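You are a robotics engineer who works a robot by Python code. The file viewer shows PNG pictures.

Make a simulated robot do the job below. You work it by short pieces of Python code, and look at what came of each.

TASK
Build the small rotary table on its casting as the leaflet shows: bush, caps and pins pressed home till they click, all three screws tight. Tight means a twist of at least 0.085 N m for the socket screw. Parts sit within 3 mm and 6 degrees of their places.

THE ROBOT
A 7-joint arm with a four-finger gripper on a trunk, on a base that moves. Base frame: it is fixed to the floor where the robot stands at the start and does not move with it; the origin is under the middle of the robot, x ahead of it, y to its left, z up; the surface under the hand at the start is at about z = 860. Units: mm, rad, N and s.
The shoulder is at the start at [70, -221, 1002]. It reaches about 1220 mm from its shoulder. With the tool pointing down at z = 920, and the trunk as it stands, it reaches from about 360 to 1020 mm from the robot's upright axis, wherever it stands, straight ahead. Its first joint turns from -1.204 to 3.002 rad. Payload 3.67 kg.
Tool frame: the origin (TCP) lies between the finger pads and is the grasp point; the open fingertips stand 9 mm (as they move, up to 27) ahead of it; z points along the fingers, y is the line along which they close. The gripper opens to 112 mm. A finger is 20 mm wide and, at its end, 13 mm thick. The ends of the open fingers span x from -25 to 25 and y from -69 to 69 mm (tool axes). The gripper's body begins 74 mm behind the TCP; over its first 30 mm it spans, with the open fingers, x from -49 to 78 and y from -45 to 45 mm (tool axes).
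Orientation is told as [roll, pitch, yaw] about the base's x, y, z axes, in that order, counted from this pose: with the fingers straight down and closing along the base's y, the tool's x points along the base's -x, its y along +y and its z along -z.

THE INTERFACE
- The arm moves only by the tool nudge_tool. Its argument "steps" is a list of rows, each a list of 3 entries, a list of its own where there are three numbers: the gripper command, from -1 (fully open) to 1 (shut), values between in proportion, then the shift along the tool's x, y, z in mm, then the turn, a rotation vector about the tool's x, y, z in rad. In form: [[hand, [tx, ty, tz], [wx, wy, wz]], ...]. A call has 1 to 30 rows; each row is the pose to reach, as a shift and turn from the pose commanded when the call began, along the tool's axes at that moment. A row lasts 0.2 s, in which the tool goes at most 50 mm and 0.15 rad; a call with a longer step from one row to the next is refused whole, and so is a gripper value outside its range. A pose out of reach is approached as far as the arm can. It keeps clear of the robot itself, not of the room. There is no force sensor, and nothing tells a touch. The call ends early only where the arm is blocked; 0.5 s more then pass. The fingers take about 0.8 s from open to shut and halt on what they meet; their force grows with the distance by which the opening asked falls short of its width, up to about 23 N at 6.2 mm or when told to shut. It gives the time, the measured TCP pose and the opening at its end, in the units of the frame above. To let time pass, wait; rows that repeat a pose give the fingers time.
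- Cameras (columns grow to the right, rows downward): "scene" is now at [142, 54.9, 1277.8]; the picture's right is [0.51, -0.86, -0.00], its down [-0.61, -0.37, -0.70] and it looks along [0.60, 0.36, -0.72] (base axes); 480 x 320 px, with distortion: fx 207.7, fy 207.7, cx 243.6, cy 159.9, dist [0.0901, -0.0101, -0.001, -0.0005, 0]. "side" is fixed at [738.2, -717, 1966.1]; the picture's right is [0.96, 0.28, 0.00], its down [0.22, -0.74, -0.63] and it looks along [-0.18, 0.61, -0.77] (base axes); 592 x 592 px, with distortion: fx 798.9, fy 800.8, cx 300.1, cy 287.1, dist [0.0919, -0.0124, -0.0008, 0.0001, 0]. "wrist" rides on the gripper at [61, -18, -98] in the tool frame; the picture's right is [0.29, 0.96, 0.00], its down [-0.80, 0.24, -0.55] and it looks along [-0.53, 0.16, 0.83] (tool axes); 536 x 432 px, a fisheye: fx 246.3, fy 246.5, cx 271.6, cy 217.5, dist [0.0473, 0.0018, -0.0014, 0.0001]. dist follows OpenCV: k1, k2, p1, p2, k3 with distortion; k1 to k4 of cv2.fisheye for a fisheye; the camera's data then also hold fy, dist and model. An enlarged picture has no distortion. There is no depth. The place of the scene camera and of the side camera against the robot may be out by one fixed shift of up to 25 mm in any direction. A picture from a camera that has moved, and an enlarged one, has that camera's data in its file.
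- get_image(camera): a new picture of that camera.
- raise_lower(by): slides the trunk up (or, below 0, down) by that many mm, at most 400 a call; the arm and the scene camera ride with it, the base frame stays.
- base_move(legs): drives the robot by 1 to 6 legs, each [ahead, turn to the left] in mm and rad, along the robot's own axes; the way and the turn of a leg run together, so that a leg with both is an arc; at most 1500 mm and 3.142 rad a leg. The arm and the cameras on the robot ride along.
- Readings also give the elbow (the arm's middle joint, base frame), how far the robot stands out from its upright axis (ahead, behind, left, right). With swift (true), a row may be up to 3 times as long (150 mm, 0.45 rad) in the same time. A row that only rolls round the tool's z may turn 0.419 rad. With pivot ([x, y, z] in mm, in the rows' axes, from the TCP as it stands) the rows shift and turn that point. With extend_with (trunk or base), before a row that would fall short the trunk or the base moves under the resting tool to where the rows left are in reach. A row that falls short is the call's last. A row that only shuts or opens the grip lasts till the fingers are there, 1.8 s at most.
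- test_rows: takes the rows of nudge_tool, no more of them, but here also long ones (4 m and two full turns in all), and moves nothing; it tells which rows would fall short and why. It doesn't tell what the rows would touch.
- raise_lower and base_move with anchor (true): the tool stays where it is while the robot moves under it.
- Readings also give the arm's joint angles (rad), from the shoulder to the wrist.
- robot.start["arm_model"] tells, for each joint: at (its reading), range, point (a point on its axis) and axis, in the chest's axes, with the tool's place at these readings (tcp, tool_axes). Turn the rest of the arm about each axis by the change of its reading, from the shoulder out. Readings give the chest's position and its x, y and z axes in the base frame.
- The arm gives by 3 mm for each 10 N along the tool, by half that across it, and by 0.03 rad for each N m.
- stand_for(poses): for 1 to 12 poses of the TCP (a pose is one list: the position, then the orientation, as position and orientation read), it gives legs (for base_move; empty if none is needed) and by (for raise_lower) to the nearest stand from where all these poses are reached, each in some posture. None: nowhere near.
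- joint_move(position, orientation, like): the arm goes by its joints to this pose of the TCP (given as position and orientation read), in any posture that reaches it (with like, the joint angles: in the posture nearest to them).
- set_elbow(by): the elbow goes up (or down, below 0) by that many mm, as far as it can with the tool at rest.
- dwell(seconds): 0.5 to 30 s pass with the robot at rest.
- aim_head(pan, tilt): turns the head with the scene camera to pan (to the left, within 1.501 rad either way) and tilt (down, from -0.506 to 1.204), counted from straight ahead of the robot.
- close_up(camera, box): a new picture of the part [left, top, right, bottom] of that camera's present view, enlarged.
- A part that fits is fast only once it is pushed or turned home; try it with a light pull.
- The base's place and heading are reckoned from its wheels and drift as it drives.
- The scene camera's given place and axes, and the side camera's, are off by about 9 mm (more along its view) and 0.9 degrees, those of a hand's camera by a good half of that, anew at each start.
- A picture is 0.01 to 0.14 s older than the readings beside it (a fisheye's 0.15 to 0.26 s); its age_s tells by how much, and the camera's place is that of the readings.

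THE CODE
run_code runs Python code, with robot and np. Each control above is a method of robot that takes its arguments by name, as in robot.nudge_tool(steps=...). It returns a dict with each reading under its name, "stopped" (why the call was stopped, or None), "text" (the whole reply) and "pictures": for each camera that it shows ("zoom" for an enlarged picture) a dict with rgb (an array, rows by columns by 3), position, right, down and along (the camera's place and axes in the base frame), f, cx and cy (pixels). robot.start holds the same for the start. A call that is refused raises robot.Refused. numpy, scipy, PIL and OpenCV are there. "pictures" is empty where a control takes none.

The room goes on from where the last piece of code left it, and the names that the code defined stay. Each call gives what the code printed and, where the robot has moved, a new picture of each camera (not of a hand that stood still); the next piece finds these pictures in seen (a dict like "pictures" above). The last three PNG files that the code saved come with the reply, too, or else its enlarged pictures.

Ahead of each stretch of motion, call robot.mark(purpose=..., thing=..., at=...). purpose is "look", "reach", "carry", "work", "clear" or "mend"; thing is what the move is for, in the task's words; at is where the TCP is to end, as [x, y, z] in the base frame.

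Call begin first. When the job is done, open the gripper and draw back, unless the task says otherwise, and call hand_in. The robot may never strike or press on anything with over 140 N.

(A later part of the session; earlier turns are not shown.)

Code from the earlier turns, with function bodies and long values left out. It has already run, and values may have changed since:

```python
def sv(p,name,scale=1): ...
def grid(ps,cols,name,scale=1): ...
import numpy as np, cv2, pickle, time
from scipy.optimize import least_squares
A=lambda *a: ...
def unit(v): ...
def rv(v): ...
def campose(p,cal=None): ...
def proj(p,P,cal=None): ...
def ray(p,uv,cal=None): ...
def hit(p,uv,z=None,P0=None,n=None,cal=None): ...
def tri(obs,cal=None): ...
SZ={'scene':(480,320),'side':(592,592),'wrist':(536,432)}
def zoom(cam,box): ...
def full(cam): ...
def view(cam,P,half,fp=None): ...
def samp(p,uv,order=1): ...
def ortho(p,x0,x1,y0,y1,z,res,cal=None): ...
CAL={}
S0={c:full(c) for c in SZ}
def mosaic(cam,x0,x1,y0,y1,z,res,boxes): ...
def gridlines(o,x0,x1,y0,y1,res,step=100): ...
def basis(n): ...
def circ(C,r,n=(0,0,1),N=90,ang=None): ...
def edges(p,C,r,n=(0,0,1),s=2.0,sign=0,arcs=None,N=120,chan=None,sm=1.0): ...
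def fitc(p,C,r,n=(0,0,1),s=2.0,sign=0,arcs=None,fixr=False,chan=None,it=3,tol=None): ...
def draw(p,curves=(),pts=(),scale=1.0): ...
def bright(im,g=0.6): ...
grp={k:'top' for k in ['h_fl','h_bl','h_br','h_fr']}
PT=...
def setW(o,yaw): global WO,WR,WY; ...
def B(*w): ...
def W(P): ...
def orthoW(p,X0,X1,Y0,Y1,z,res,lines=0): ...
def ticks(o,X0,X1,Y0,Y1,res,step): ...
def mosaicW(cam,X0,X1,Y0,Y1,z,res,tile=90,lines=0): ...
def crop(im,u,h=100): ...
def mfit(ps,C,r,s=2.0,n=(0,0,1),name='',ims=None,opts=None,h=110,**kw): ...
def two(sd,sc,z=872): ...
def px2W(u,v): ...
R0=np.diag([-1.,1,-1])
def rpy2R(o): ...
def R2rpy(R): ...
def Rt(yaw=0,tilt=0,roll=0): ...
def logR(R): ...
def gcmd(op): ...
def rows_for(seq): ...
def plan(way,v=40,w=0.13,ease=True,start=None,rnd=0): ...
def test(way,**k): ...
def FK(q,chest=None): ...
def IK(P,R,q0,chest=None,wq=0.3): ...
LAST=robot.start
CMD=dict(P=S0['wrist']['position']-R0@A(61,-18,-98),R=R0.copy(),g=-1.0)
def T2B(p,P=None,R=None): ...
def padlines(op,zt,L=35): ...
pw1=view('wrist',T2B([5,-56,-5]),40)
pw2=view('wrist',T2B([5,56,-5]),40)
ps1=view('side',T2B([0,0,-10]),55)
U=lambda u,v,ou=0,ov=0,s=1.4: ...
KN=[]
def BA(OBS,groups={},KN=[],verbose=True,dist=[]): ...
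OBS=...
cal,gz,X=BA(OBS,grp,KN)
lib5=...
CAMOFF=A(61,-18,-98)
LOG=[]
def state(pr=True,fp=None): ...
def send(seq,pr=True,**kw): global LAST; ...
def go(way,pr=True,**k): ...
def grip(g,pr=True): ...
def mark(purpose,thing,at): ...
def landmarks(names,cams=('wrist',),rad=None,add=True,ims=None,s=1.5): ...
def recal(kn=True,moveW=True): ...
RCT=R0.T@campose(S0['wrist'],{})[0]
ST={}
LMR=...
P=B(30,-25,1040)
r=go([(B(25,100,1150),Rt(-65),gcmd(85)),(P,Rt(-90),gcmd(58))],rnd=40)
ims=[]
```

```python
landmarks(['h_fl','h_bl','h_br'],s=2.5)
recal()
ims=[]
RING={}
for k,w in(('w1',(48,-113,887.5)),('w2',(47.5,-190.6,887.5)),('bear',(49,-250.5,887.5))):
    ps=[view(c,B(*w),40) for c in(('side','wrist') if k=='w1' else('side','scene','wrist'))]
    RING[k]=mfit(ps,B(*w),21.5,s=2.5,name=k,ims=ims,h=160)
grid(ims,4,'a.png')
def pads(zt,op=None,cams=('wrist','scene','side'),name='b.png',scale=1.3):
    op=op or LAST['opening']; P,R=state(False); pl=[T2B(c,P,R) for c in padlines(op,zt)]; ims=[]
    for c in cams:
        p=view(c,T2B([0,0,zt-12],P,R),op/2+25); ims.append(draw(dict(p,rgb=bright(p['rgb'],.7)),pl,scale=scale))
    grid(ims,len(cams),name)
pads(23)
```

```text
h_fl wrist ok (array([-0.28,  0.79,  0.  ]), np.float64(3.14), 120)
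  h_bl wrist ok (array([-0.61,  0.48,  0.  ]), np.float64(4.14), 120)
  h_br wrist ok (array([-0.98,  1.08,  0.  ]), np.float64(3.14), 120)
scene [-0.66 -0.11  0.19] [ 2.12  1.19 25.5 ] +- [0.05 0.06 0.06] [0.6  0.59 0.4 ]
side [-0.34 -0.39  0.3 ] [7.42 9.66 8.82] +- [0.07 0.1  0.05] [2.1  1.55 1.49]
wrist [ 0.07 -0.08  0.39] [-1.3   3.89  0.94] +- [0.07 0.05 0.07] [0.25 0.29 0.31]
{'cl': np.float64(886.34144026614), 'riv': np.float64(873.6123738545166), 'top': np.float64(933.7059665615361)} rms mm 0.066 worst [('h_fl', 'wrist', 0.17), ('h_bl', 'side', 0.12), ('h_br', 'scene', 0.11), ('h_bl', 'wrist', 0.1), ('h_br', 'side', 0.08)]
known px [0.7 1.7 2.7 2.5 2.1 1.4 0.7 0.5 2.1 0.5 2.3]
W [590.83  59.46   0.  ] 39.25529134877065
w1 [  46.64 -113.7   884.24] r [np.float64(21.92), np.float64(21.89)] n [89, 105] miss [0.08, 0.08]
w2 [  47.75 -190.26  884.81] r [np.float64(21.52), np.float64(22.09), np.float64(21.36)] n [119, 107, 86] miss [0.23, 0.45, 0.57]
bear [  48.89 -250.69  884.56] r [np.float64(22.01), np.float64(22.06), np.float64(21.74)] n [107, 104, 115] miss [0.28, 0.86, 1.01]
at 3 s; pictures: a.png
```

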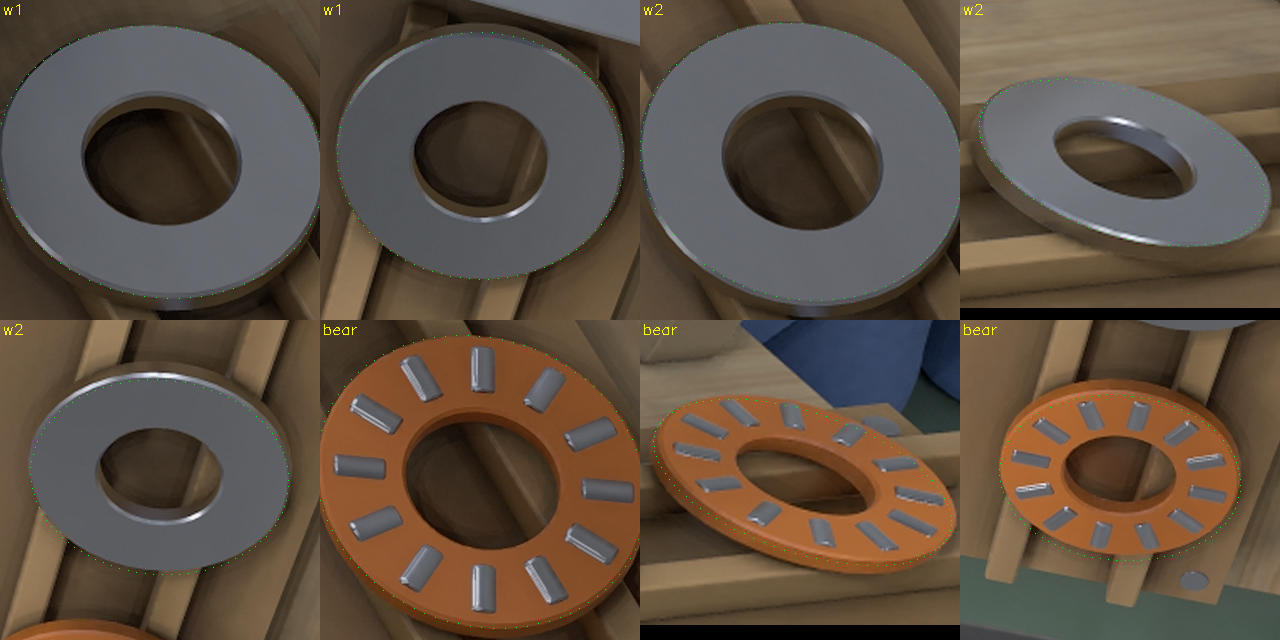

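View /workdir/runs/start0/b.png

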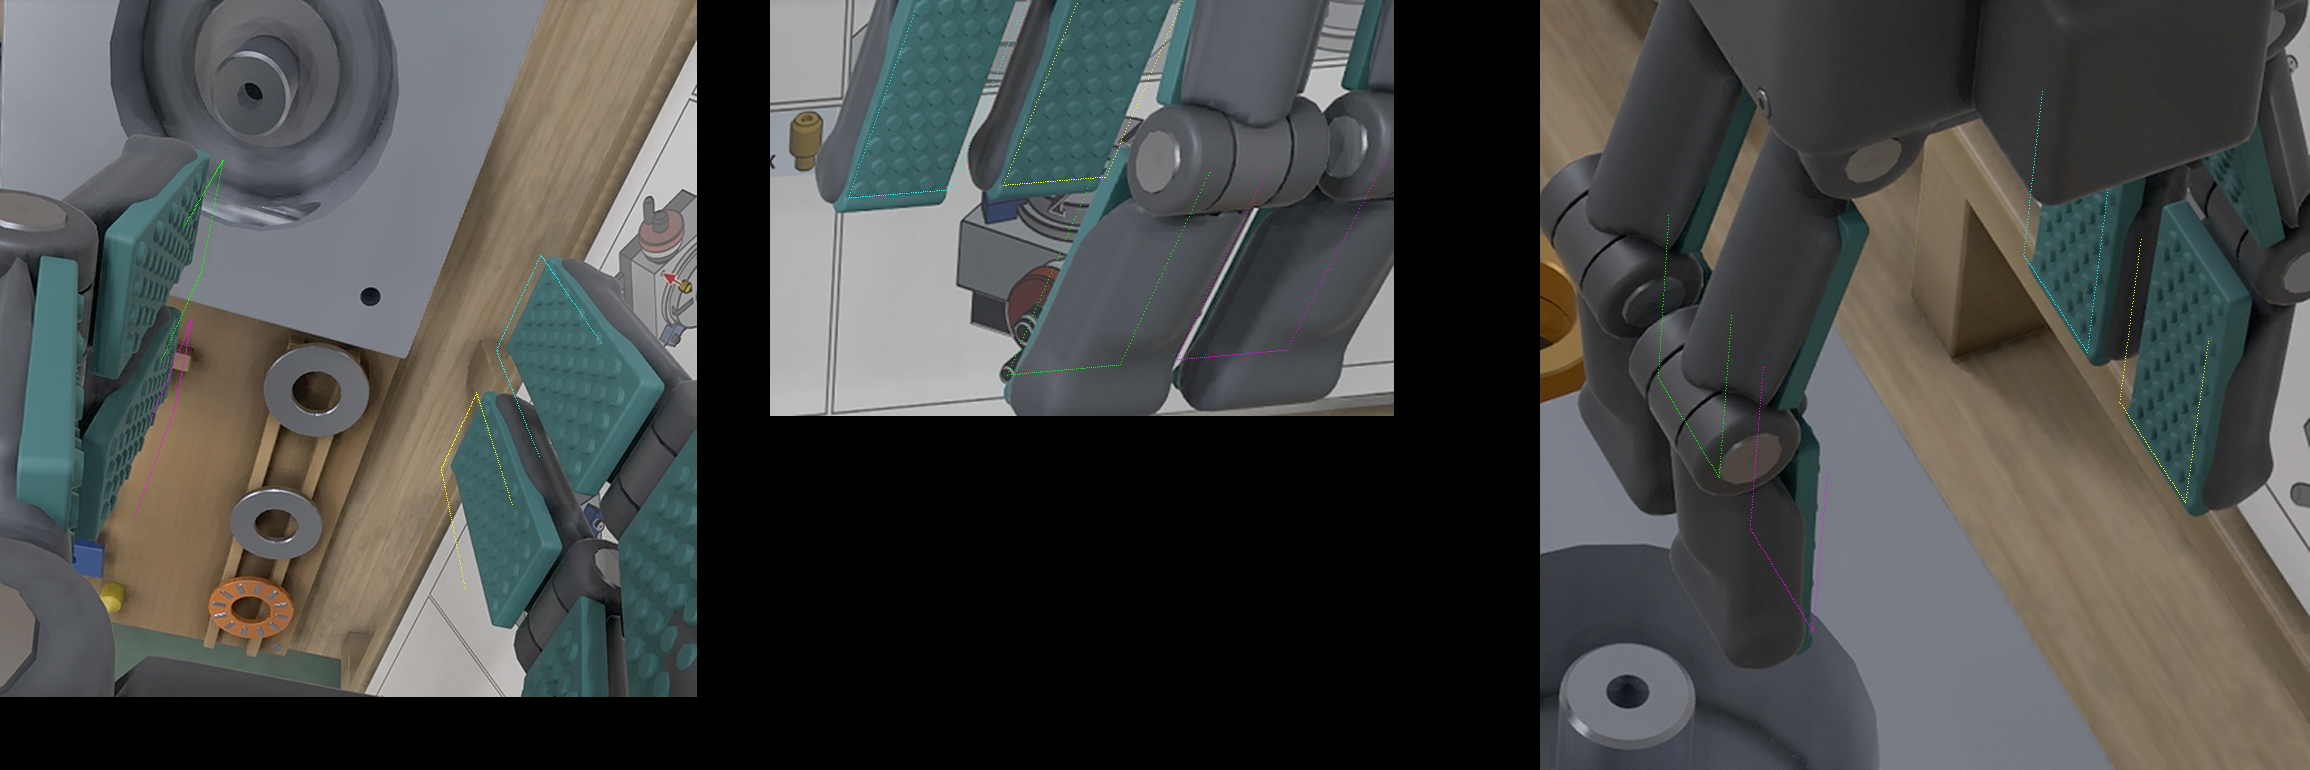

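```python
P,R=state(False); op=57.9
pv={c:view(c,T2B([0,0,11],P,R),op/2+25) for c in SZ}
Uw=lambda u,v:U(u,v,0,0,1.3); Uc=lambda u,v:U(u,v,770,0,1.3); Us=lambda u,v:U(u,v,1540,0,1.3)
for nm,o in {'25':[('wrist',Uw(546,256)),('scene',Uc(835,212))],'5':[('wrist',Uw(504,348)),('scene',Uc(946,205)),('side',Us(2093,362))],'-5':[('wrist',Uw(486,392)),('scene',Uc(992,199)),('side',Us(2126,404))],'-25':[('wrist',Uw(450,460)),('side',Us(2192,516))]}.items():
    X,e=tri([(pv[c],u) for c,u in o]); print(nm,(X-P)@R,e)
# knuckle pin centres on the -y side
X,e=tri([(pv['wrist'],Uw(22,213)),(pv['scene'],Uc(1156,162))]); print('knuckle',(X-P)@R,e)
X=hit(pv['side'],Us(1753,459),P0=T2B([-26,0,0],P,R),n=R[:,0]); print('knuckle',(X-P)@R)
X=hit(pv['side'],Us(1873,161),P0=T2B([-26,0,0],P,R),n=R[:,0]); print('root',(X-P)@R)
```

```text
25 [23.99 32.06 27.78] [0.26, 0.26]
5 [ 4.68 30.45 26.13] [0.98, 1.0, 0.53]
-5 [-4.8  30.79 25.54] [1.12, 1.13, 0.71]
-25 [-24.74  31.07  27.  ] [0.49, 0.49]
knuckle [ 26.67 -43.87 -23.76] [0.9, 0.9]
knuckle [-26.   -41.09 -21.39]
root [-26.   -26.88 -75.22]
at 3 s; pictures: 249_zoom.png, 251_zoom.png, 253_zoom.png
```

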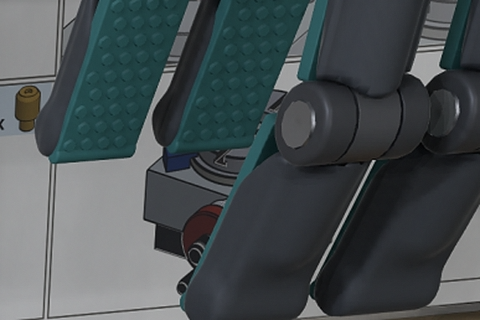

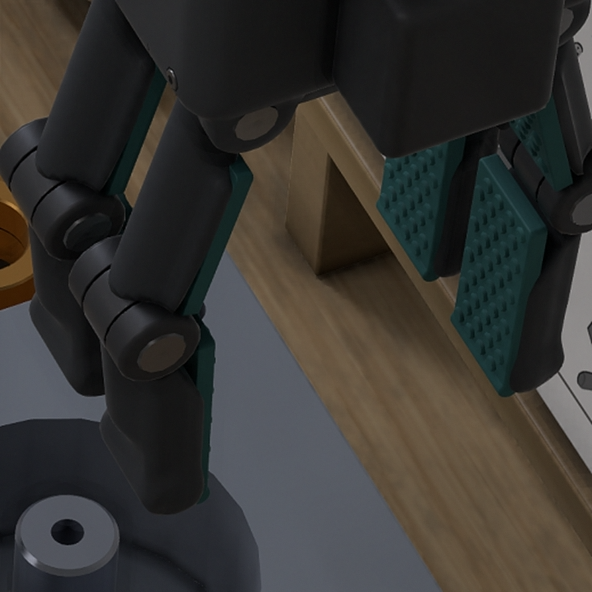

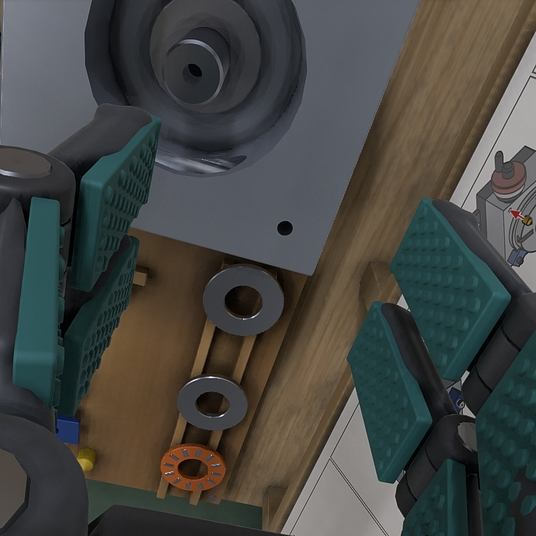

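```python
lib6=r'''
def tipz(op): return 27-(55-np.sqrt(55**2-(op/2-15.3)**2))
OFF=dict(P=np.zeros(3),R=np.eye(3))
def setoff(): OFF.update(P=ST['P']-CMD['P'],R=ST['R']@CMD['R'].T)
def C_(P,R=None,g=None): return (None if P is None else np.asarray(P,float)-OFF['P'],None if R is None else OFF['R'].T@R,g)
def got(way,free=True,pr=True,**k):
    "way in true poses, the last seen offset is taken off"
    r=go([C_(*q) for q in way],pr,**k)
    tp=[q[0] for q in way if q[0] is not None]; tr=[q[1] for q in way if len(q)>1 and q[1] is not None]
    if pr and tp: print('   miss W',(ST['P']-tp[-1])@WR, '' if not tr else 1000*logR(ST['R']@tr[-1].T)@WR)
    if free: setoff()
    return r
def shot(P,half,curves=(),cams=('wrist','scene','side'),name='a.png',scale=1.1,g=.7):
    ims=[]; ps={}
    for c in cams:
        p=view(c,P,half[c] if isinstance(half,dict) else half); ps[c]=p; ims.append(draw(dict(p,rgb=bright(p['rgb'],g)),curves,scale=scale))
    H=max(i.shape[0] for i in ims); sv(np.hstack([np.pad(i,((0,H-i.shape[0]),(0,4),(0,0))) for i in ims]),name); return ps
def padcurves(op=None):
    op=LAST['opening'] if op is None else op
    return [np.concatenate([T2B(c,ST['P'],ST['R']) for c in padlines(op+2.6,tipz(op))])]
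'''
open('lib6.py','w').write(lib6); exec(lib6)
P0,_=S0['wrist']['position']-R0@CAMOFF,None
KN=[(P0+R0@(((P-P0)@R0)*A(1,57.3/56,1)),p,uv,4.0) for P,p,uv,s in KN]
recal()
setoff()
w1=B(46.6,-113.7,885.3)
mark('reach','first thrust washer',B(46.6,-113.7,905.6))
got([(B(46.6,-113.7,978),Rt(-90),gcmd(56)),(B(46.6,-113.7,919),)],v=30,rnd=15)
ps=shot(w1,45,padcurves()+[circ(w1,22)])
```

```text
scene [-0.66 -0.09  0.22] [ 1.5   0.22 24.79] +- [0.05 0.07 0.08] [0.7  0.66 0.55]
side [-0.34 -0.36  0.33] [6.7  8.67 8.32] +- [0.07 0.1  0.07] [2.35 1.62 1.61]
wrist [-0.05 -0.03  0.44] [-1.32  3.86 -0.43] +- [0.08 0.06 0.1 ] [0.49 0.37 0.54]
{'cl': np.float64(887.5015515952568), 'riv': np.float64(874.7716840677333), 'top': np.float64(934.8800629955424)} rms mm 0.063 worst [('table', 'wrist', 0.12), ('h_br', 'scene', 0.1), ('black', 'side', 0.09), ('red', 'wrist', 0.09), ('table', 'scene', 0.08)]
known px [4.1 5.7 4.6 5.1 3.5 1.7 2.4 3.6 4.9 3.2 3. ]
W [590.67  59.85   0.  ] 39.22266617436927
TCP W [  44.35 -114.57  920.1 ] true-cmd W [-1.11  1.05 -0.85] rot mrad [ 0.99 -0.66 -0.76] open 55.6 q [ 2.54  0.09  0.54  1.8  -0.46 -0.9   1.6 ] chest z 1002.6 t 4.7
   miss W [-2.25 -0.87  1.1 ] [-1.22 -1.37  2.31]
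at 5 s; pictures: scene, wrist, side, a.png
```

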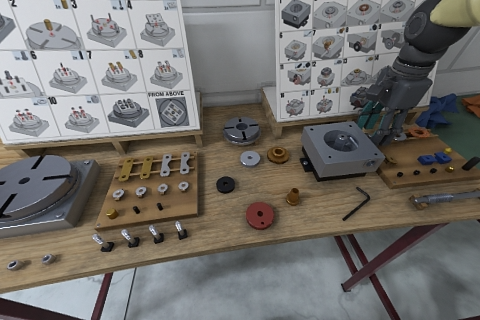

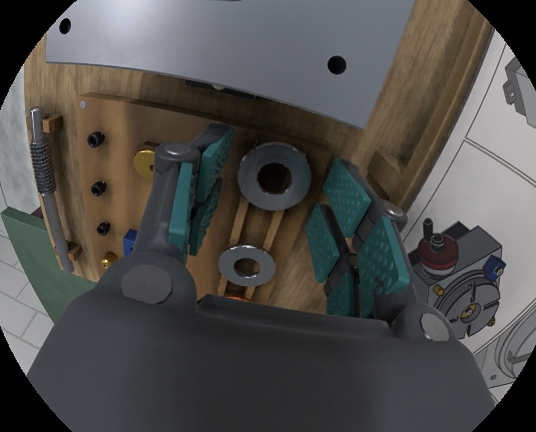

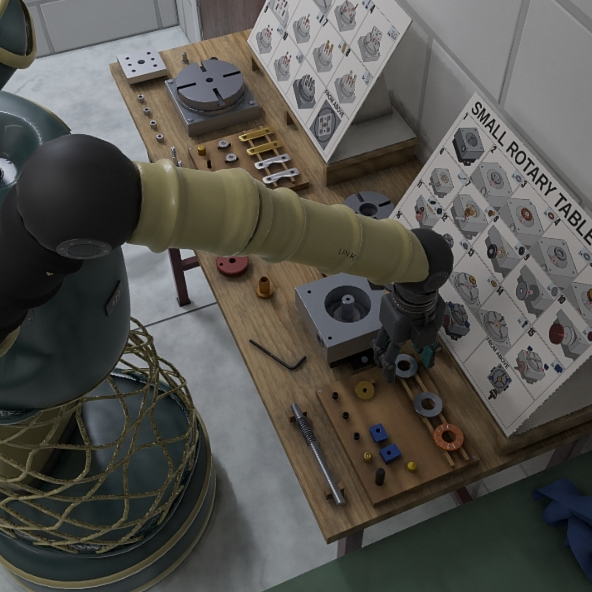

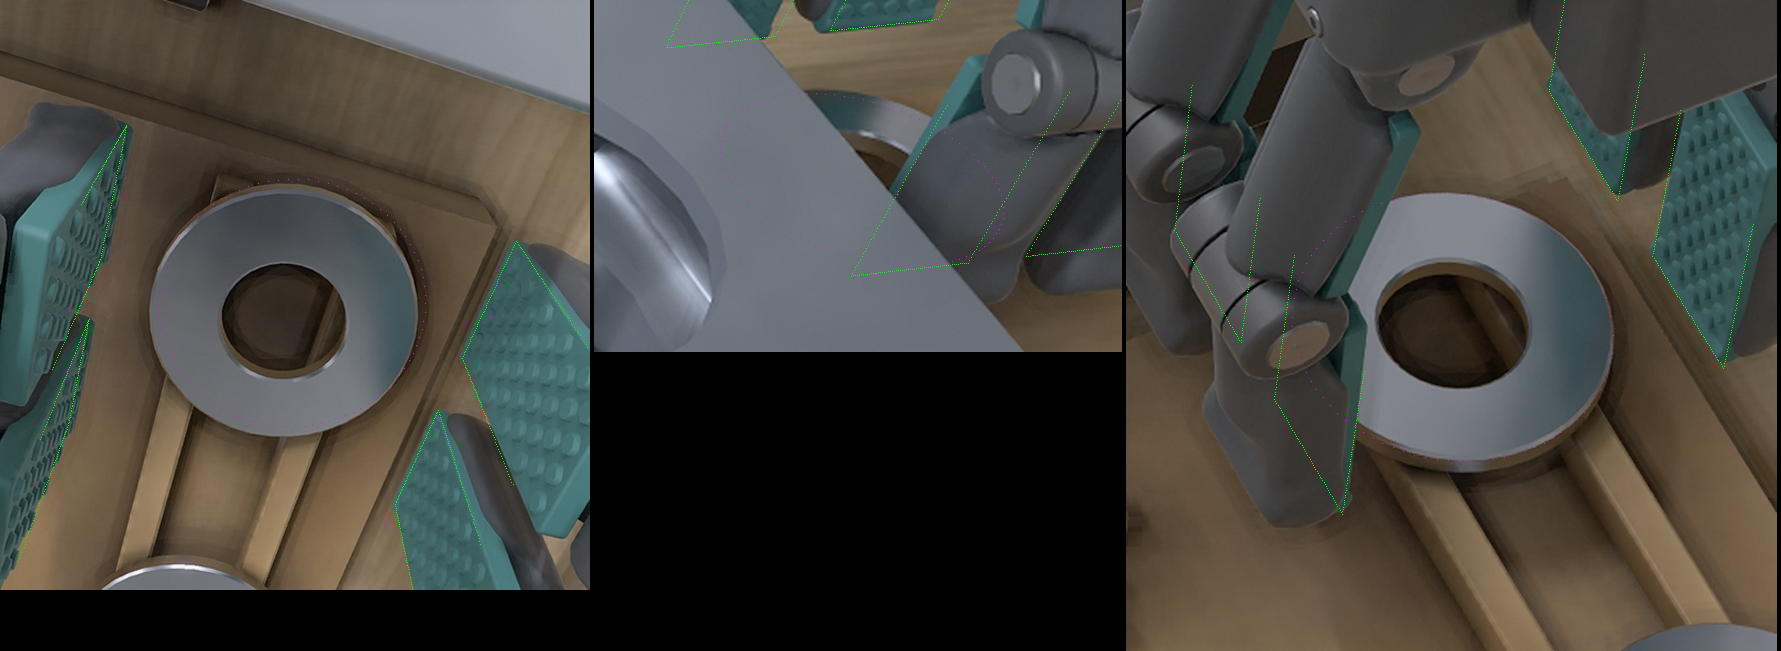

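```python
ims=[]
L=landmarks(['h_br','h_fr','riv1','cl1','cl2','post'],ims=ims,s=2.5,add=False)
grid(ims,6,'a.png')
print('reading',W(A(LAST['position'])),'cam-derived',W(ST['P']),'cmd',W(CMD['P']))
print('rot reading-cmd',1000*logR(rpy2R(LAST['orientation'])@CMD['R'].T)@WR)
for l in LOG:
    p,r,_,_=FK(l[7],[0,0,1002.6]); print('cmd',W(l[1]),'cam',(l[3]-l[1])@WR,'read',(l[5]-l[1])@WR,'FK',(p-l[1])@WR,'| rot cam',1000*logR(l[4]@l[2].T)@WR,'read',1000*logR(rpy2R(l[6])@l[2].T)@WR,'FK',1000*logR(r@l[2].T)@WR)
```

```text
h_br wrist ok (array([-1.19, -1.  ,  0.  ]), np.float64(3.22), 120)
  h_fr wrist ok (array([-1.32, -1.15,  0.  ]), np.float64(3.14), 120)
  riv1 wrist ok (array([-0.42, -0.87,  0.  ]), np.float64(2.66), 117)
  cl1 wrist no (array([-1.49, -0.63,  0.  ]), np.float64(2.91), 52)
  cl2 wrist no (array([-0.03, -1.91,  0.  ]), np.float64(2.33), 14)
reading [  46.19 -114.57  919.6 ] cam-derived [  44.35 -114.57  920.1 ] cmd [  45.46 -115.62  920.95]
rot reading-cmd [ 3.21 -0.28  0.16]
cmd [  30.19  -26.14 1040.  ] cam [ 1.14  1.92 -1.95] read [ 2.25  1.01 -2.6 ] FK [ 2.33  1.64 -0.27] | rot cam [ 2.21  0.71 -3.08] read [ 1.    1.   -1.89] FK [ 0.75  0.88 -1.17]
cmd [  45.46 -115.62  920.95] cam [-1.11  1.05 -0.85] read [ 0.73  1.05 -1.35] FK [-0.21  1.67 -0.89] | rot cam [ 0.99 -0.66 -0.76] read [ 3.21 -0.28  0.16] FK [1.75 1.74 1.28]
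at 5 s; pictures: a.png
```

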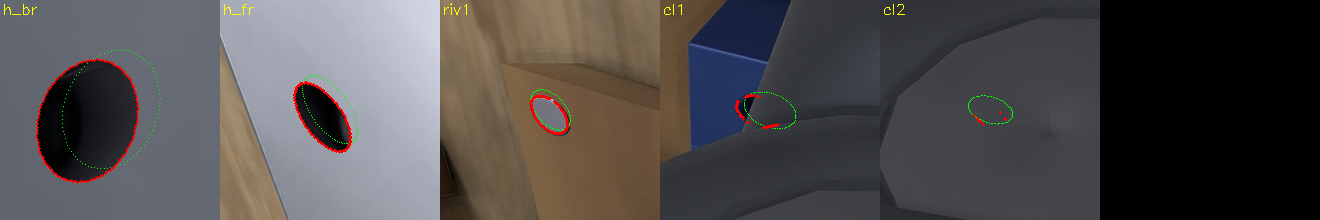

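```python
lib7=r'''
FR={}; FI={}
def fid_of(p): return (tuple(np.round(p['position'],1)),tuple(np.round(p['along'],4)))
def campose(p,cal=None,fr=None):
    R=np.stack([p['right'],p['down'],p['along']],1).astype(float)
    u,s,vt=np.linalg.svd(R); R=u@vt; t=np.asarray(p['position'],float)
    if cal is not None and len(cal)==0: return R,t
    d=fr if fr is not None else FR.get(fid_of(p))
    if d is not None: R=rv(d[:3])@R; t=t+d[3:]
    c=(CAL if cal is None else cal).get(p.get('cam'),np.zeros(6))
    return R@rv(c[:3]), t+R@c[3:]
def toolpose(p,d=None):
    Rc,t=campose(p,{}); d=FR.get(fid_of(p)) if d is None else d
    if d is not None: Rc=rv(d[:3])@Rc; t=t+d[3:]
    R=Rc@RCT.T; return t-R@CAMOFF,R
def state(pr=True,fp=None):
    fp=fp or full('wrist'); f=fid_of(fp)
    if f not in FI: FI[f]=dict(p={a:b for a,b in fp.items() if a!='rgb'},cP=CMD['P'].copy(),cR=CMD['R'].copy(),rP=A(LAST['position']),rR=rpy2R(LAST['orientation']),t=LAST['t'],q=A(LAST['joint angles']),free=True)
    P,R=toolpose(fp); ST.update(P=P,R=R,fp=fp,fid=f)
    if pr: print('TCP W',W(P),'true-cmd W',(P-CMD['P'])@WR,'read-cmd',(A(LAST['position'])-CMD['P'])@WR,'mrad',1000*logR(R@CMD['R'].T)@WR,'open',LAST['opening'],'q',A(LAST['joint angles']),'chest',LAST['chest position'][2],'t',LAST['t'])
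    return P,R
SIG=dict(rp=0.8,rr=.0016,cp=0.8,cr=.0025)
def frame_prior(f,d,c0):
    I=FI[f]; P,R=toolpose(I['p'],d); P0,R0_=toolpose(I['p'],np.zeros(6))
    r=[(P-P0)/SIG['rp'],logR(R@R0_.T)/SIG['rr'],(P-I['rP'])/SIG['rp'],logR(R@I['rR'].T)/SIG['rr']]
    k=1 if I['free'] else 0.1
    r+=[k*(P-I['cP']-c0)/SIG['cp'],k*logR(R@I['cR'].T)/SIG['cr']]
    return np.concatenate(r)
def BA(OBS,groups={},KN=[],verbose=True):
    global C0
    cnt={}
    for o in OBS: cnt[o[0]]=cnt.get(o[0],0)+1
    names=sorted(n for n in cnt if cnt[n]>=2)
    obs=[o for o in OBS if o[0] in names]; idx={n:i for i,n in enumerate(names)}
    X=np.array([tri([(o[1],o[2]) for o in obs if o[0]==n])[0] for n in names])
    cams=list(SZ); gs=sorted({g for n,g in groups.items() if n in idx})
    fs=[f for f in FI if any(o[1]['cam']=='wrist' and fid_of(o[1])==f for o in obs)]; nf=len(fs)
    sig={'wrist':[.006]*3+[3]*3,'scene':[.012]*3+[15]*3,'side':[.012]*3+[15]*3}
    x0=np.r_[np.concatenate([CAL.get(c,np.zeros(6)) for c in cams]),C0,np.concatenate([FR.get(f,np.zeros(6)) for f in fs]),[np.mean([X[idx[n],2] for n in names if groups.get(n)==g]) for g in gs],X.ravel()]
    a=21+6*nf
    def un(x): return {c:x[6*i:6*i+6] for i,c in enumerate(cams)},x[18:21],x[21:a].reshape(-1,6),dict(zip(gs,x[a:a+len(gs)])),x[a+len(gs):].reshape(-1,3)
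    pre=[]
    for o in obs:
        R,t=campose(o[1],{}); d=np.linalg.norm(X[idx[o[0]]]-t); sg=np.hypot(0.25/o[1]['f'],0.05/d)
        pre.append((R,t,(o[2]-[o[1]['cx'],o[1]['cy']])/o[1]['f'],sg,cams.index(o[1]['cam']),idx[o[0]],d,fs.index(fid_of(o[1])) if o[1]['cam']=='wrist' else nf))
    Rs,ts,xy,sg,ci,pi,dd,fi=[np.array(z) for z in zip(*pre)]
    Rf=np.array([campose(FI[f]['p'],{})[0]@RCT.T for f in fs]); tf=np.array([FI[f]['p']['position'] for f in fs],float); Pf=tf-Rf@CAMOFF
    G=lambda k:np.array([FI[f][k] for f in fs]); rP,rR,cP,cR=G('rP'),G('rR'),G('cP'),G('cR'); kk=np.where(G('free'),1,.1)[:,None]
    def res(x):
        cal,c0,D,gz,X=un(x); c=x[:18].reshape(3,6); dR=rv(c[:,:3]); D1=np.vstack([D,np.zeros(6)]); fR=rv(D1[:,:3])
        q=np.einsum('ni,nij->nj',X[pi]-ts-D1[fi,3:],fR[fi]@Rs)-c[ci,3:]; q=np.einsum('ni,nij->nj',q,dR[ci])
        r=[((q[:,:2]/q[:,2:]-xy)/sg[:,None]).ravel()]
        R=fR[:-1]@Rf; P=tf+D[:,3:]-R@CAMOFF; tr=lambda M:M.transpose(0,2,1)
        r+=[((P-Pf)/SIG['rp']).ravel(),(D[:,:3]/SIG['rr']).ravel(),((P-rP)/SIG['rp']).ravel(),(logR(R@tr(rR))/SIG['rr']).ravel(),(kk*(P-cP-c0)/SIG['cp']).ravel(),(kk*logR(R@tr(cR))/SIG['cr']).ravel(),c0/2]
        for Pt,p,uv,s in KN:
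            i=fs.index(p['fid']); Pw=P[i]+R[i]@Pt
            if p['cam']=='wrist': qq=rv(cal['wrist'][:3]).T@(RCT.T@(Pt-CAMOFF)-cal['wrist'][3:]); r.append((qq[:2]/qq[2]*p['f']+[p['cx'],p['cy']]-uv)/s)
            else: r.append((proj(p,Pw,cal)-uv)/s)
        for c in cams: r.append(cal[c]/sig[c])
        r.append([(X[idx[n],2]-gz[g])/0.05 for n,g in groups.items() if n in idx])
        return np.concatenate(r)
    o=least_squares(res,x0,loss='soft_l1',f_scale=1.5,x_scale='jac',max_nfev=40); cal,C0,D,gz,X=un(o.x)
    for f,d in zip(fs,D): FR[f]=d
    e=np.linalg.norm(o.fun[:2*len(obs)].reshape(-1,2),axis=1)*sg*dd
    if verbose:
        sd=np.sqrt(np.diag(np.linalg.inv(o.jac.T@o.jac)))
        for i,c in enumerate(cams): print(c,np.degrees(cal[c][:3]),cal[c][3:],'+-',np.degrees(sd[6*i:6*i+3]),sd[6*i+3:6*i+6])
        print('C0',C0@WR,{k:round(float(v),2) for k,v in gz.items()},'rms mm',np.sqrt(np.mean(e**2)).round(3),'worst',[(obs[i][0],obs[i][1]['cam'],round(float(e[i]),2)) for i in np.argsort(-e)[:4]])
        if verbose>1:
            for f in fs:
                I=FI[f]; P,R=toolpose(I['p']); P0,R0_=toolpose(I['p'],np.zeros(6)); print(' t',I['t'],'-cmd',(P-I['cP'])@WR,1000*logR(R@I['cR'].T)@WR,'-cam',(P-P0)@WR,1000*logR(R@R0_.T)@WR,'-read',(P-I['rP'])@WR)
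    return cal,gz,dict(zip(names,X))
def recal(v=1,moveW=True):
    cal,gz,X=BA(OBS,grp,KN,v); CAL.update(cal); PT.update(X)
    if moveW: setW(PT['post'],np.arctan2(*(PT['h_br']-PT['h_fl'])[1::-1])+np.pi/4); print('W',WO,np.degrees(WY))
    state(False)
def pnp(obs,pr=True,sr=1.0):
    "obs: (3D point, picture, pixel) of the present hand frame"
    state(False); f=ST['fid']; FR.setdefault(f,np.zeros(6))
    def res(d):
        FR[f]=d; r=[frame_prior(f,d,C0)]
        for X,p,uv in obs:
            dist=np.linalg.norm(X-p['position']); r.append((proj(p,X)-uv)/np.hypot(.25,p['f']*.06/dist))
        return np.concatenate(r)
    o=least_squares(res,FR[f],loss='soft_l1',f_scale=1.5,x_scale=[.001]*3+[1]*3); FR[f]=o.x; state(pr)
    if pr: print('   pnp px',[round(float(np.linalg.norm(proj(p,X)-uv)),1) for X,p,uv in obs])
def locate(names,ims=None,add=True,s=2.0,pr=True,nmin=95):
    state(False); fp=ST['fp']; obs=[]; used=[]
    pnp([],False)
    for k in names:
        u=proj(fp,PT[k]); R,t=campose(fp)
        if (PT[k]-t)@R[:,2]<=10 or not(8<u[0]<528 and 8<u[1]<424): continue
        r=LMR[k]; p=view('wrist',PT[k],max(r*2.5,np.linalg.norm(PT[k]-t)*.15),fp)
        f=fitc(p,PT[k],r,s=s,sign=0 if k.startswith('riv') else 1); ok=f is not None and f['n']>=nmin and abs(f['r']-r)<0.3
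        if ims is not None:
            im=crop(draw(p,[circ(PT[k],r)],[f['uv']] if f else []),proj(p,PT[k]),110); cv2.putText(im,k+(' ok' if ok else ' no'),(2,14),0,.5,(255,255,0),1); ims.append(im)
        if ok:
            obs.append((PT[k],p,f['px'])); used.append(k)
            if add: OBS.append((k,{a:b for a,b in p.items() if a!='rgb'},f['px']))
    if pr: print('   located by',used)
    pnp(obs,pr); return obs
'''
open('lib7.py','w').write(lib7); exec(lib7)
C0=np.zeros(3); strip=lambda p:{a:b for a,b in p.items() if a!='rgb'}
f0=fid_of(S0['wrist']); FI[f0]=dict(p=strip(S0['wrist']),cP=P0.copy(),cR=R0.copy(),rP=A(robot.start['position']),rR=rpy2R(robot.start['orientation']),t=0,q=A(robot.start['joint angles']),free=True)
p1=[o[1] for o in OBS if o[1]['cam']=='wrist' and fid_of(o[1])!=f0][0]; l=LOG[0]
FI[fid_of(p1)]=dict(p=strip(p1),cP=l[1],cR=l[2],rP=l[5],rR=rpy2R(l[6]),t=l[0],q=l[7],free=True)
KN=[((P-P0)@R0,dict(strip(p),fid=f0),uv,s) for P,p,uv,s in KN]
LMR['riv1']=2.8;LMR['riv2']=2.8
locate(['h_br','h_fr','riv1'])
recal(2)
```

```text
located by ['h_br', 'h_fr', 'riv1']
TCP W [  45.5  -113.58  919.81] true-cmd W [ 0.04  2.04 -1.14] read-cmd [ 0.73  1.05 -1.35] mrad [-0.81  3.6  -1.82] open 55.6 q [ 2.54  0.09  0.54  1.8  -0.46 -0.9   1.6 ] chest 1002.6 t 4.7
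   pnp px [0.3, 0.4, 2.1]
scene [-0.65 -0.11  0.18] [ 3.1  -0.33 24.6 ] +- [0.04 0.08 0.09] [1.01 0.73 0.88]
side [-0.38 -0.36  0.29] [6.9  7.88 8.3 ] +- [0.06 0.1  0.09] [2.22 1.4  2.29]
wrist [-0.09 -0.41  0.2 ] [-0.47  3.92 -1.17] +- [0.07 0.09 0.12] [0.38 0.33 0.45]
C0 [ 0.65  0.74 -1.02] {'cl': 888.68, 'riv': 875.95, 'top': 935.97} rms mm 0.032 worst [('h_bl', 'scene', 0.07), ('h_fr', 'scene', 0.07), ('h_fr', 'side', 0.06), ('h_bl', 'wrist', 0.05)]
 t 0 -cmd [ 0.44  0.63 -0.49] [ 0.79 -0.82 -0.63] -cam [ 0.44  0.63 -0.49] [ 0.79 -0.82 -0.63] -read [-0.84  0.64 -0.39]
 t 2.9 -cmd [ 1.75  0.98 -1.69] [ 1.14  0.51 -1.28] -cam [ 0.6  -0.94  0.26] [-1.06 -0.21  1.8 ] -read [-0.51 -0.02  0.91]
 t 4.7 -cmd [-0.03  0.81 -1.06] [ 1.55  0.13 -0.84] -cam [ 1.08 -0.23 -0.22] [ 0.57  0.79 -0.07] -read [-0.75 -0.23  0.28]
W [591.16  58.89   0.  ] 39.30789459165354
at 5 s; pictures: 272_zoom.png, 273_zoom.png, 274_zoom.png
```

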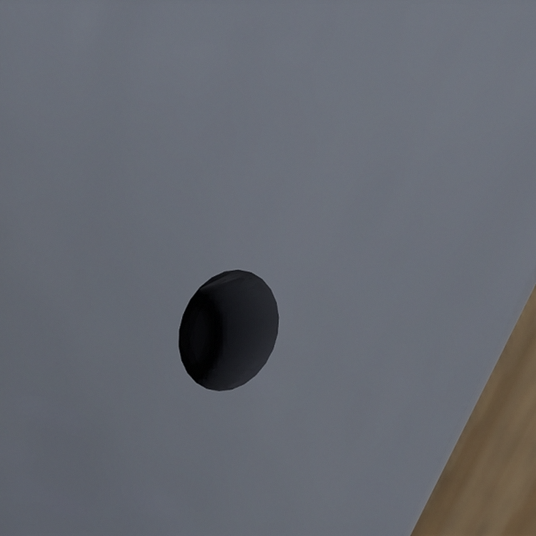

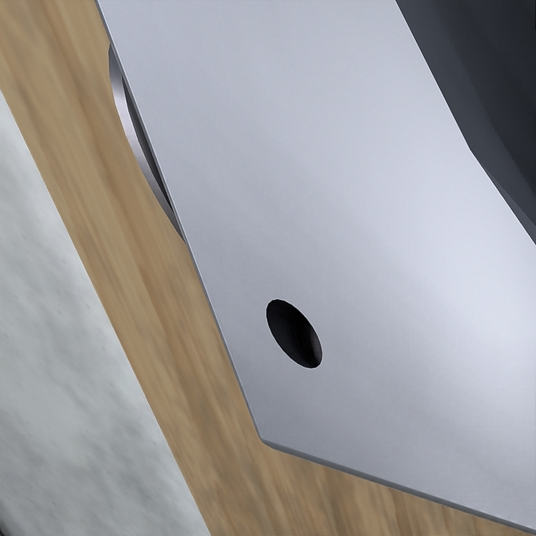

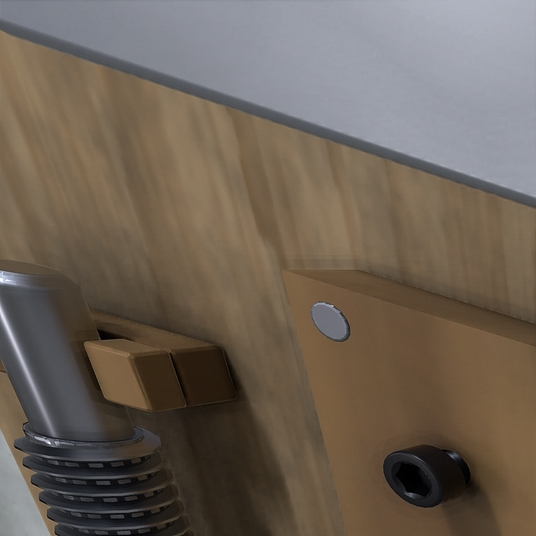

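```python
def setW(o,yaw):
    global WO,WY,WR
    WO=A(o[0],o[1],PT['h_br'][2]-936.0); WY=yaw; WR=rv([0,0,yaw])
setW(PT['post'],WY); state(); setoff()
ims=[]
Pw=B(46.6,-113.7,888)
f=mfit([view('wrist',Pw,32),view('side',Pw,40)],Pw,10.8,s=1.5,name='in',ims=ims,h=200)
p=view('wrist',Pw,32)
for r in(10.8,21.5):
    g=fitc(p,Pw,r,s=1.5); print(W(g['C']),g['r'],g['n']); ims.append(crop(draw(p,[circ(g['C'],g['r'])],[g['uv']]),g['px'],200))
grid(ims,4,'a.png')
```

```text
TCP W [  45.49 -113.82  919.9 ] true-cmd W [-0.03  0.81 -1.06] read-cmd [ 0.73  1.05 -1.35] mrad [ 1.55  0.13 -0.84] open 55.6 q [ 2.54  0.09  0.54  1.8  -0.46 -0.9   1.6 ] chest 1002.6 t 4.7
in [  46.29 -113.96  887.94] r [np.float64(10.3), np.float64(10.78)] n [115, 110] miss [0.02, 0.02]
[  46.26 -113.93  888.  ] 10.29524812667809 115
[  46.26 -113.89  888.  ] 21.90497034828612 116
at 5 s; pictures: a.png
```

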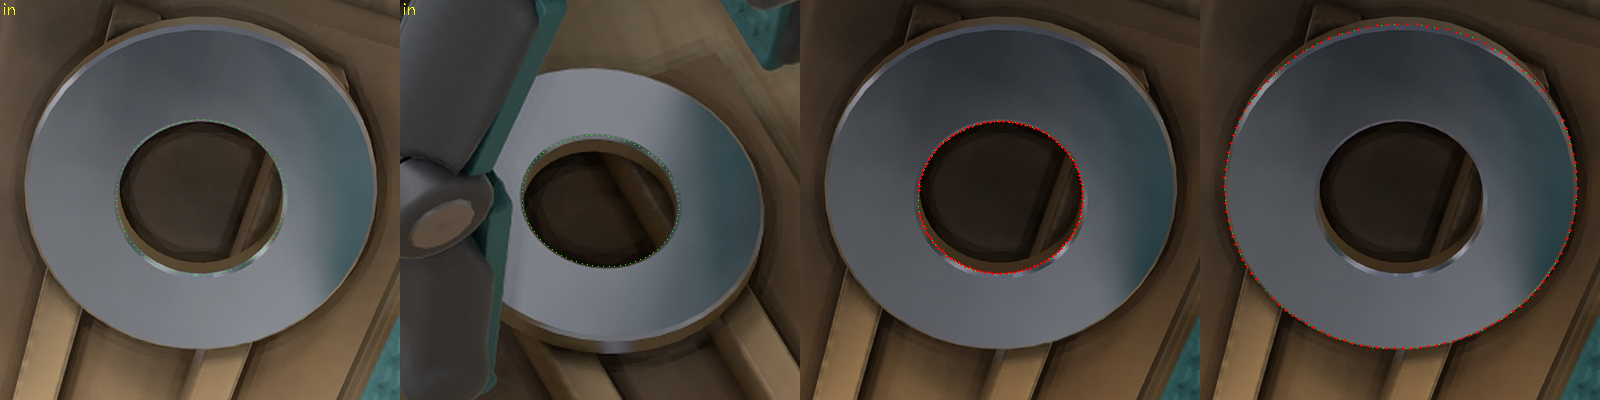

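```python
got([(B(46.3,-113.8,908.6),Rt(-90))],v=10)
grip(gcmd(36))
locate(['h_br','h_fr','riv1'])
ps=shot(Pw,40,padcurves()+[circ(B(46.3,-113.8,887.5),22)])
```

```text
TCP W [  47.36 -114.49  908.31] true-cmd W [ 1.04  0.12 -1.36] read-cmd [ 2.06  0.96 -1.55] mrad [-0.03  0.33  1.64] open 55.6 q [ 2.53  0.08  0.53  1.8  -0.46 -0.89  1.6 ] chest 1002.6 t 5.5
   miss W [ 1.06 -0.69 -0.29] [-1.59  0.2   2.47]
TCP W [  47.34 -114.65  908.31] true-cmd W [ 1.02 -0.04 -1.35] read-cmd [ 2.07  0.82 -1.65] mrad [-0.15  0.43  1.24] open 41.2 q [ 2.53  0.08  0.53  1.8  -0.47 -0.89  1.61] chest 1003.0 t 6.2
   located by ['h_br', 'h_fr', 'riv1']
TCP W [  47.13 -114.64  908.81] true-cmd W [ 0.8  -0.03 -0.85] read-cmd [ 2.07  0.82 -1.65] mrad [ 1.06 -0.15  0.01] open 41.2 q [ 2.53  0.08  0.53  1.8  -0.47 -0.89  1.61] chest 1003.0 t 6.2
   pnp px [0.7, 0.2, 0.2]
at 6 s; pictures: scene, wrist, side, a.png
```

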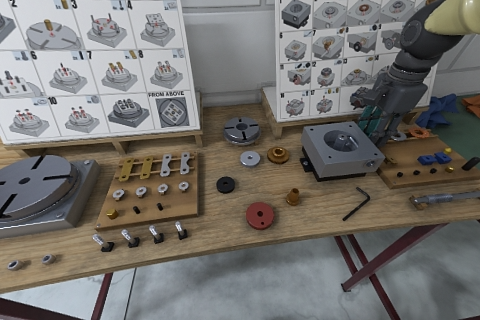

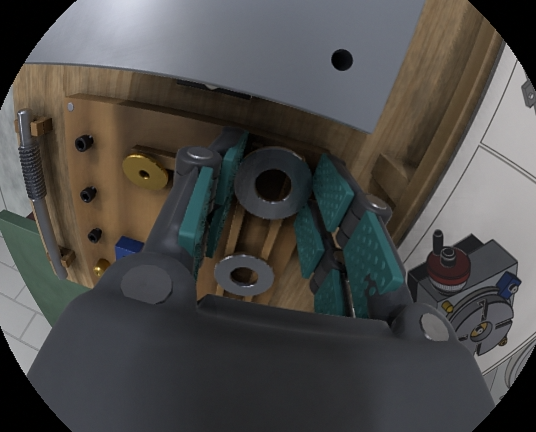

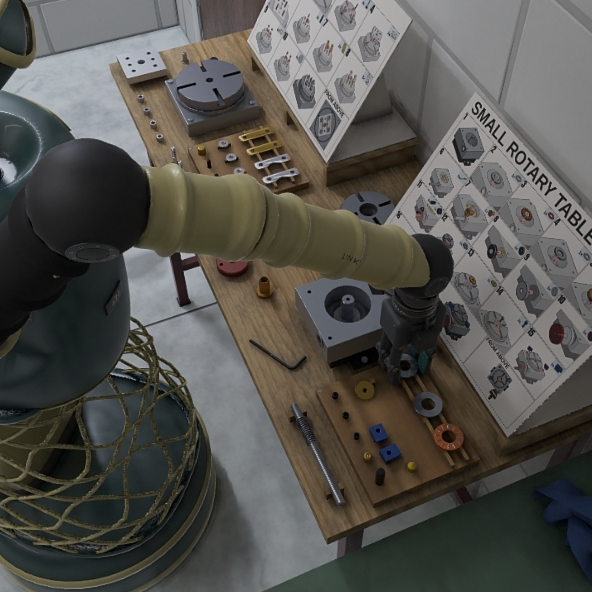

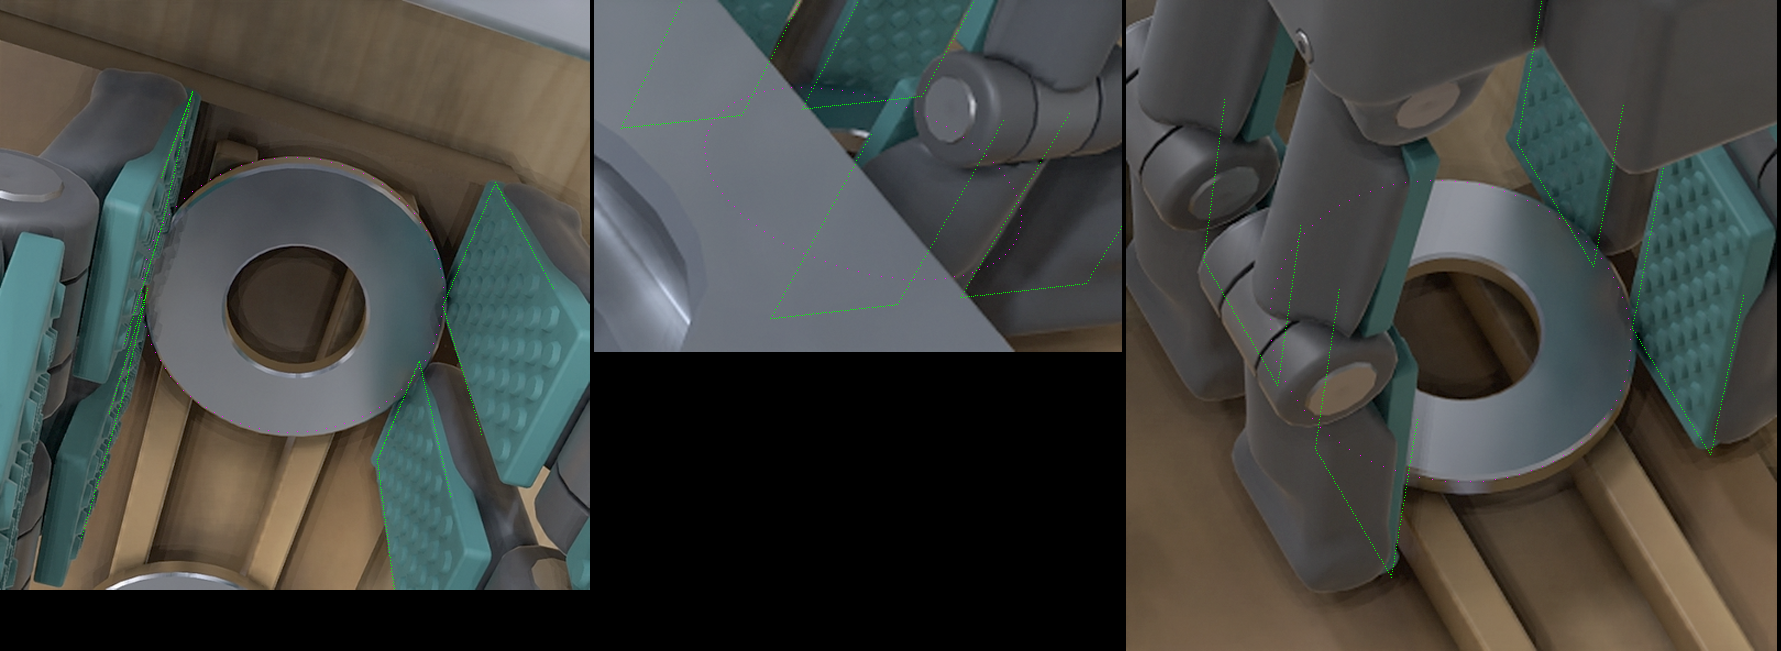

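```python
FI[ST['fid']]['free']=False
setoff()
mark('carry','first thrust washer',B(0,0,964))
got([(B(46.3,-113.8,985),),(B(0,0,992),),(B(0,0,978),)],v=30,rnd=14)
ims=[]
locate(['h_br','h_fr','h_fl','h_bl','post'],ims)
def held(ct,r,nt=(0,0,-1),s=1.5,half=None,ims=None,name='',**k):
    "circle on the held part, given in tool axes; gives its centre in tool axes"
    C=T2B(ct,ST['P'],ST['R']); n=ST['R']@A(nt); p=view('wrist',C,half or max(r*1.5,14)); f=fitc(p,C,r,n,s,**k)
    if f is None: print('held: no fit'); return None
    c=(f['C']-ST['P'])@ST['R']; print('  held',name,'tool',c,'W',W(f['C']),'r',round(f['r'],2),'n',f['n'])
    if ims is not None: ims.append(draw(dict(p,rgb=bright(p['rgb'],.75)),[circ(f['C'],f['r'],n)],[f['uv']]))
    f['ct']=c; f['p']=p; return f
i2=[]
held([0,0,20.8],10.3,ims=i2); held([0,0,21.3],22,ims=i2)
grid(ims,5,'b.png'); grid(i2,2,'c.png')
ps=shot(B(0,0,950),40,padcurves()+[circ(B(0,0,948),9)])
```

```text
TCP W [ -0.55   0.79 978.37] true-cmd W [ 0.26  0.76 -0.48] read-cmd [-0.29  1.27 -0.54] mrad [ 0.6   0.26 -0.29] open 41.2 q [ 2.72  0.06  0.66  1.95 -0.38 -0.92  1.72] chest 1003.1 t 8.6
   miss W [-0.55  0.79  0.37] 
   located by ['h_fl', 'h_bl', 'post']
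TCP W [ -1.1    0.81 978.5 ] true-cmd W [-0.29  0.78 -0.36] read-cmd [-0.29  1.27 -0.54] mrad [1.23 0.48 0.31] open 41.2 q [ 2.72  0.06  0.66  1.95 -0.38 -0.92  1.72] chest 1003.1 t 8.6
   pnp px [0.2, 0.1, 0.4]
  held  tool [ 0.42 -0.16 20.8 ] W [ -1.26   1.22 957.7 ] r 10.32 n 114
  held  tool [-0.14 -0.08 21.3 ] W [ -1.19   0.66 957.2 ] r 21.68 n 87
at 9 s; pictures: scene, wrist, side, b.png, c.png, a.png
```

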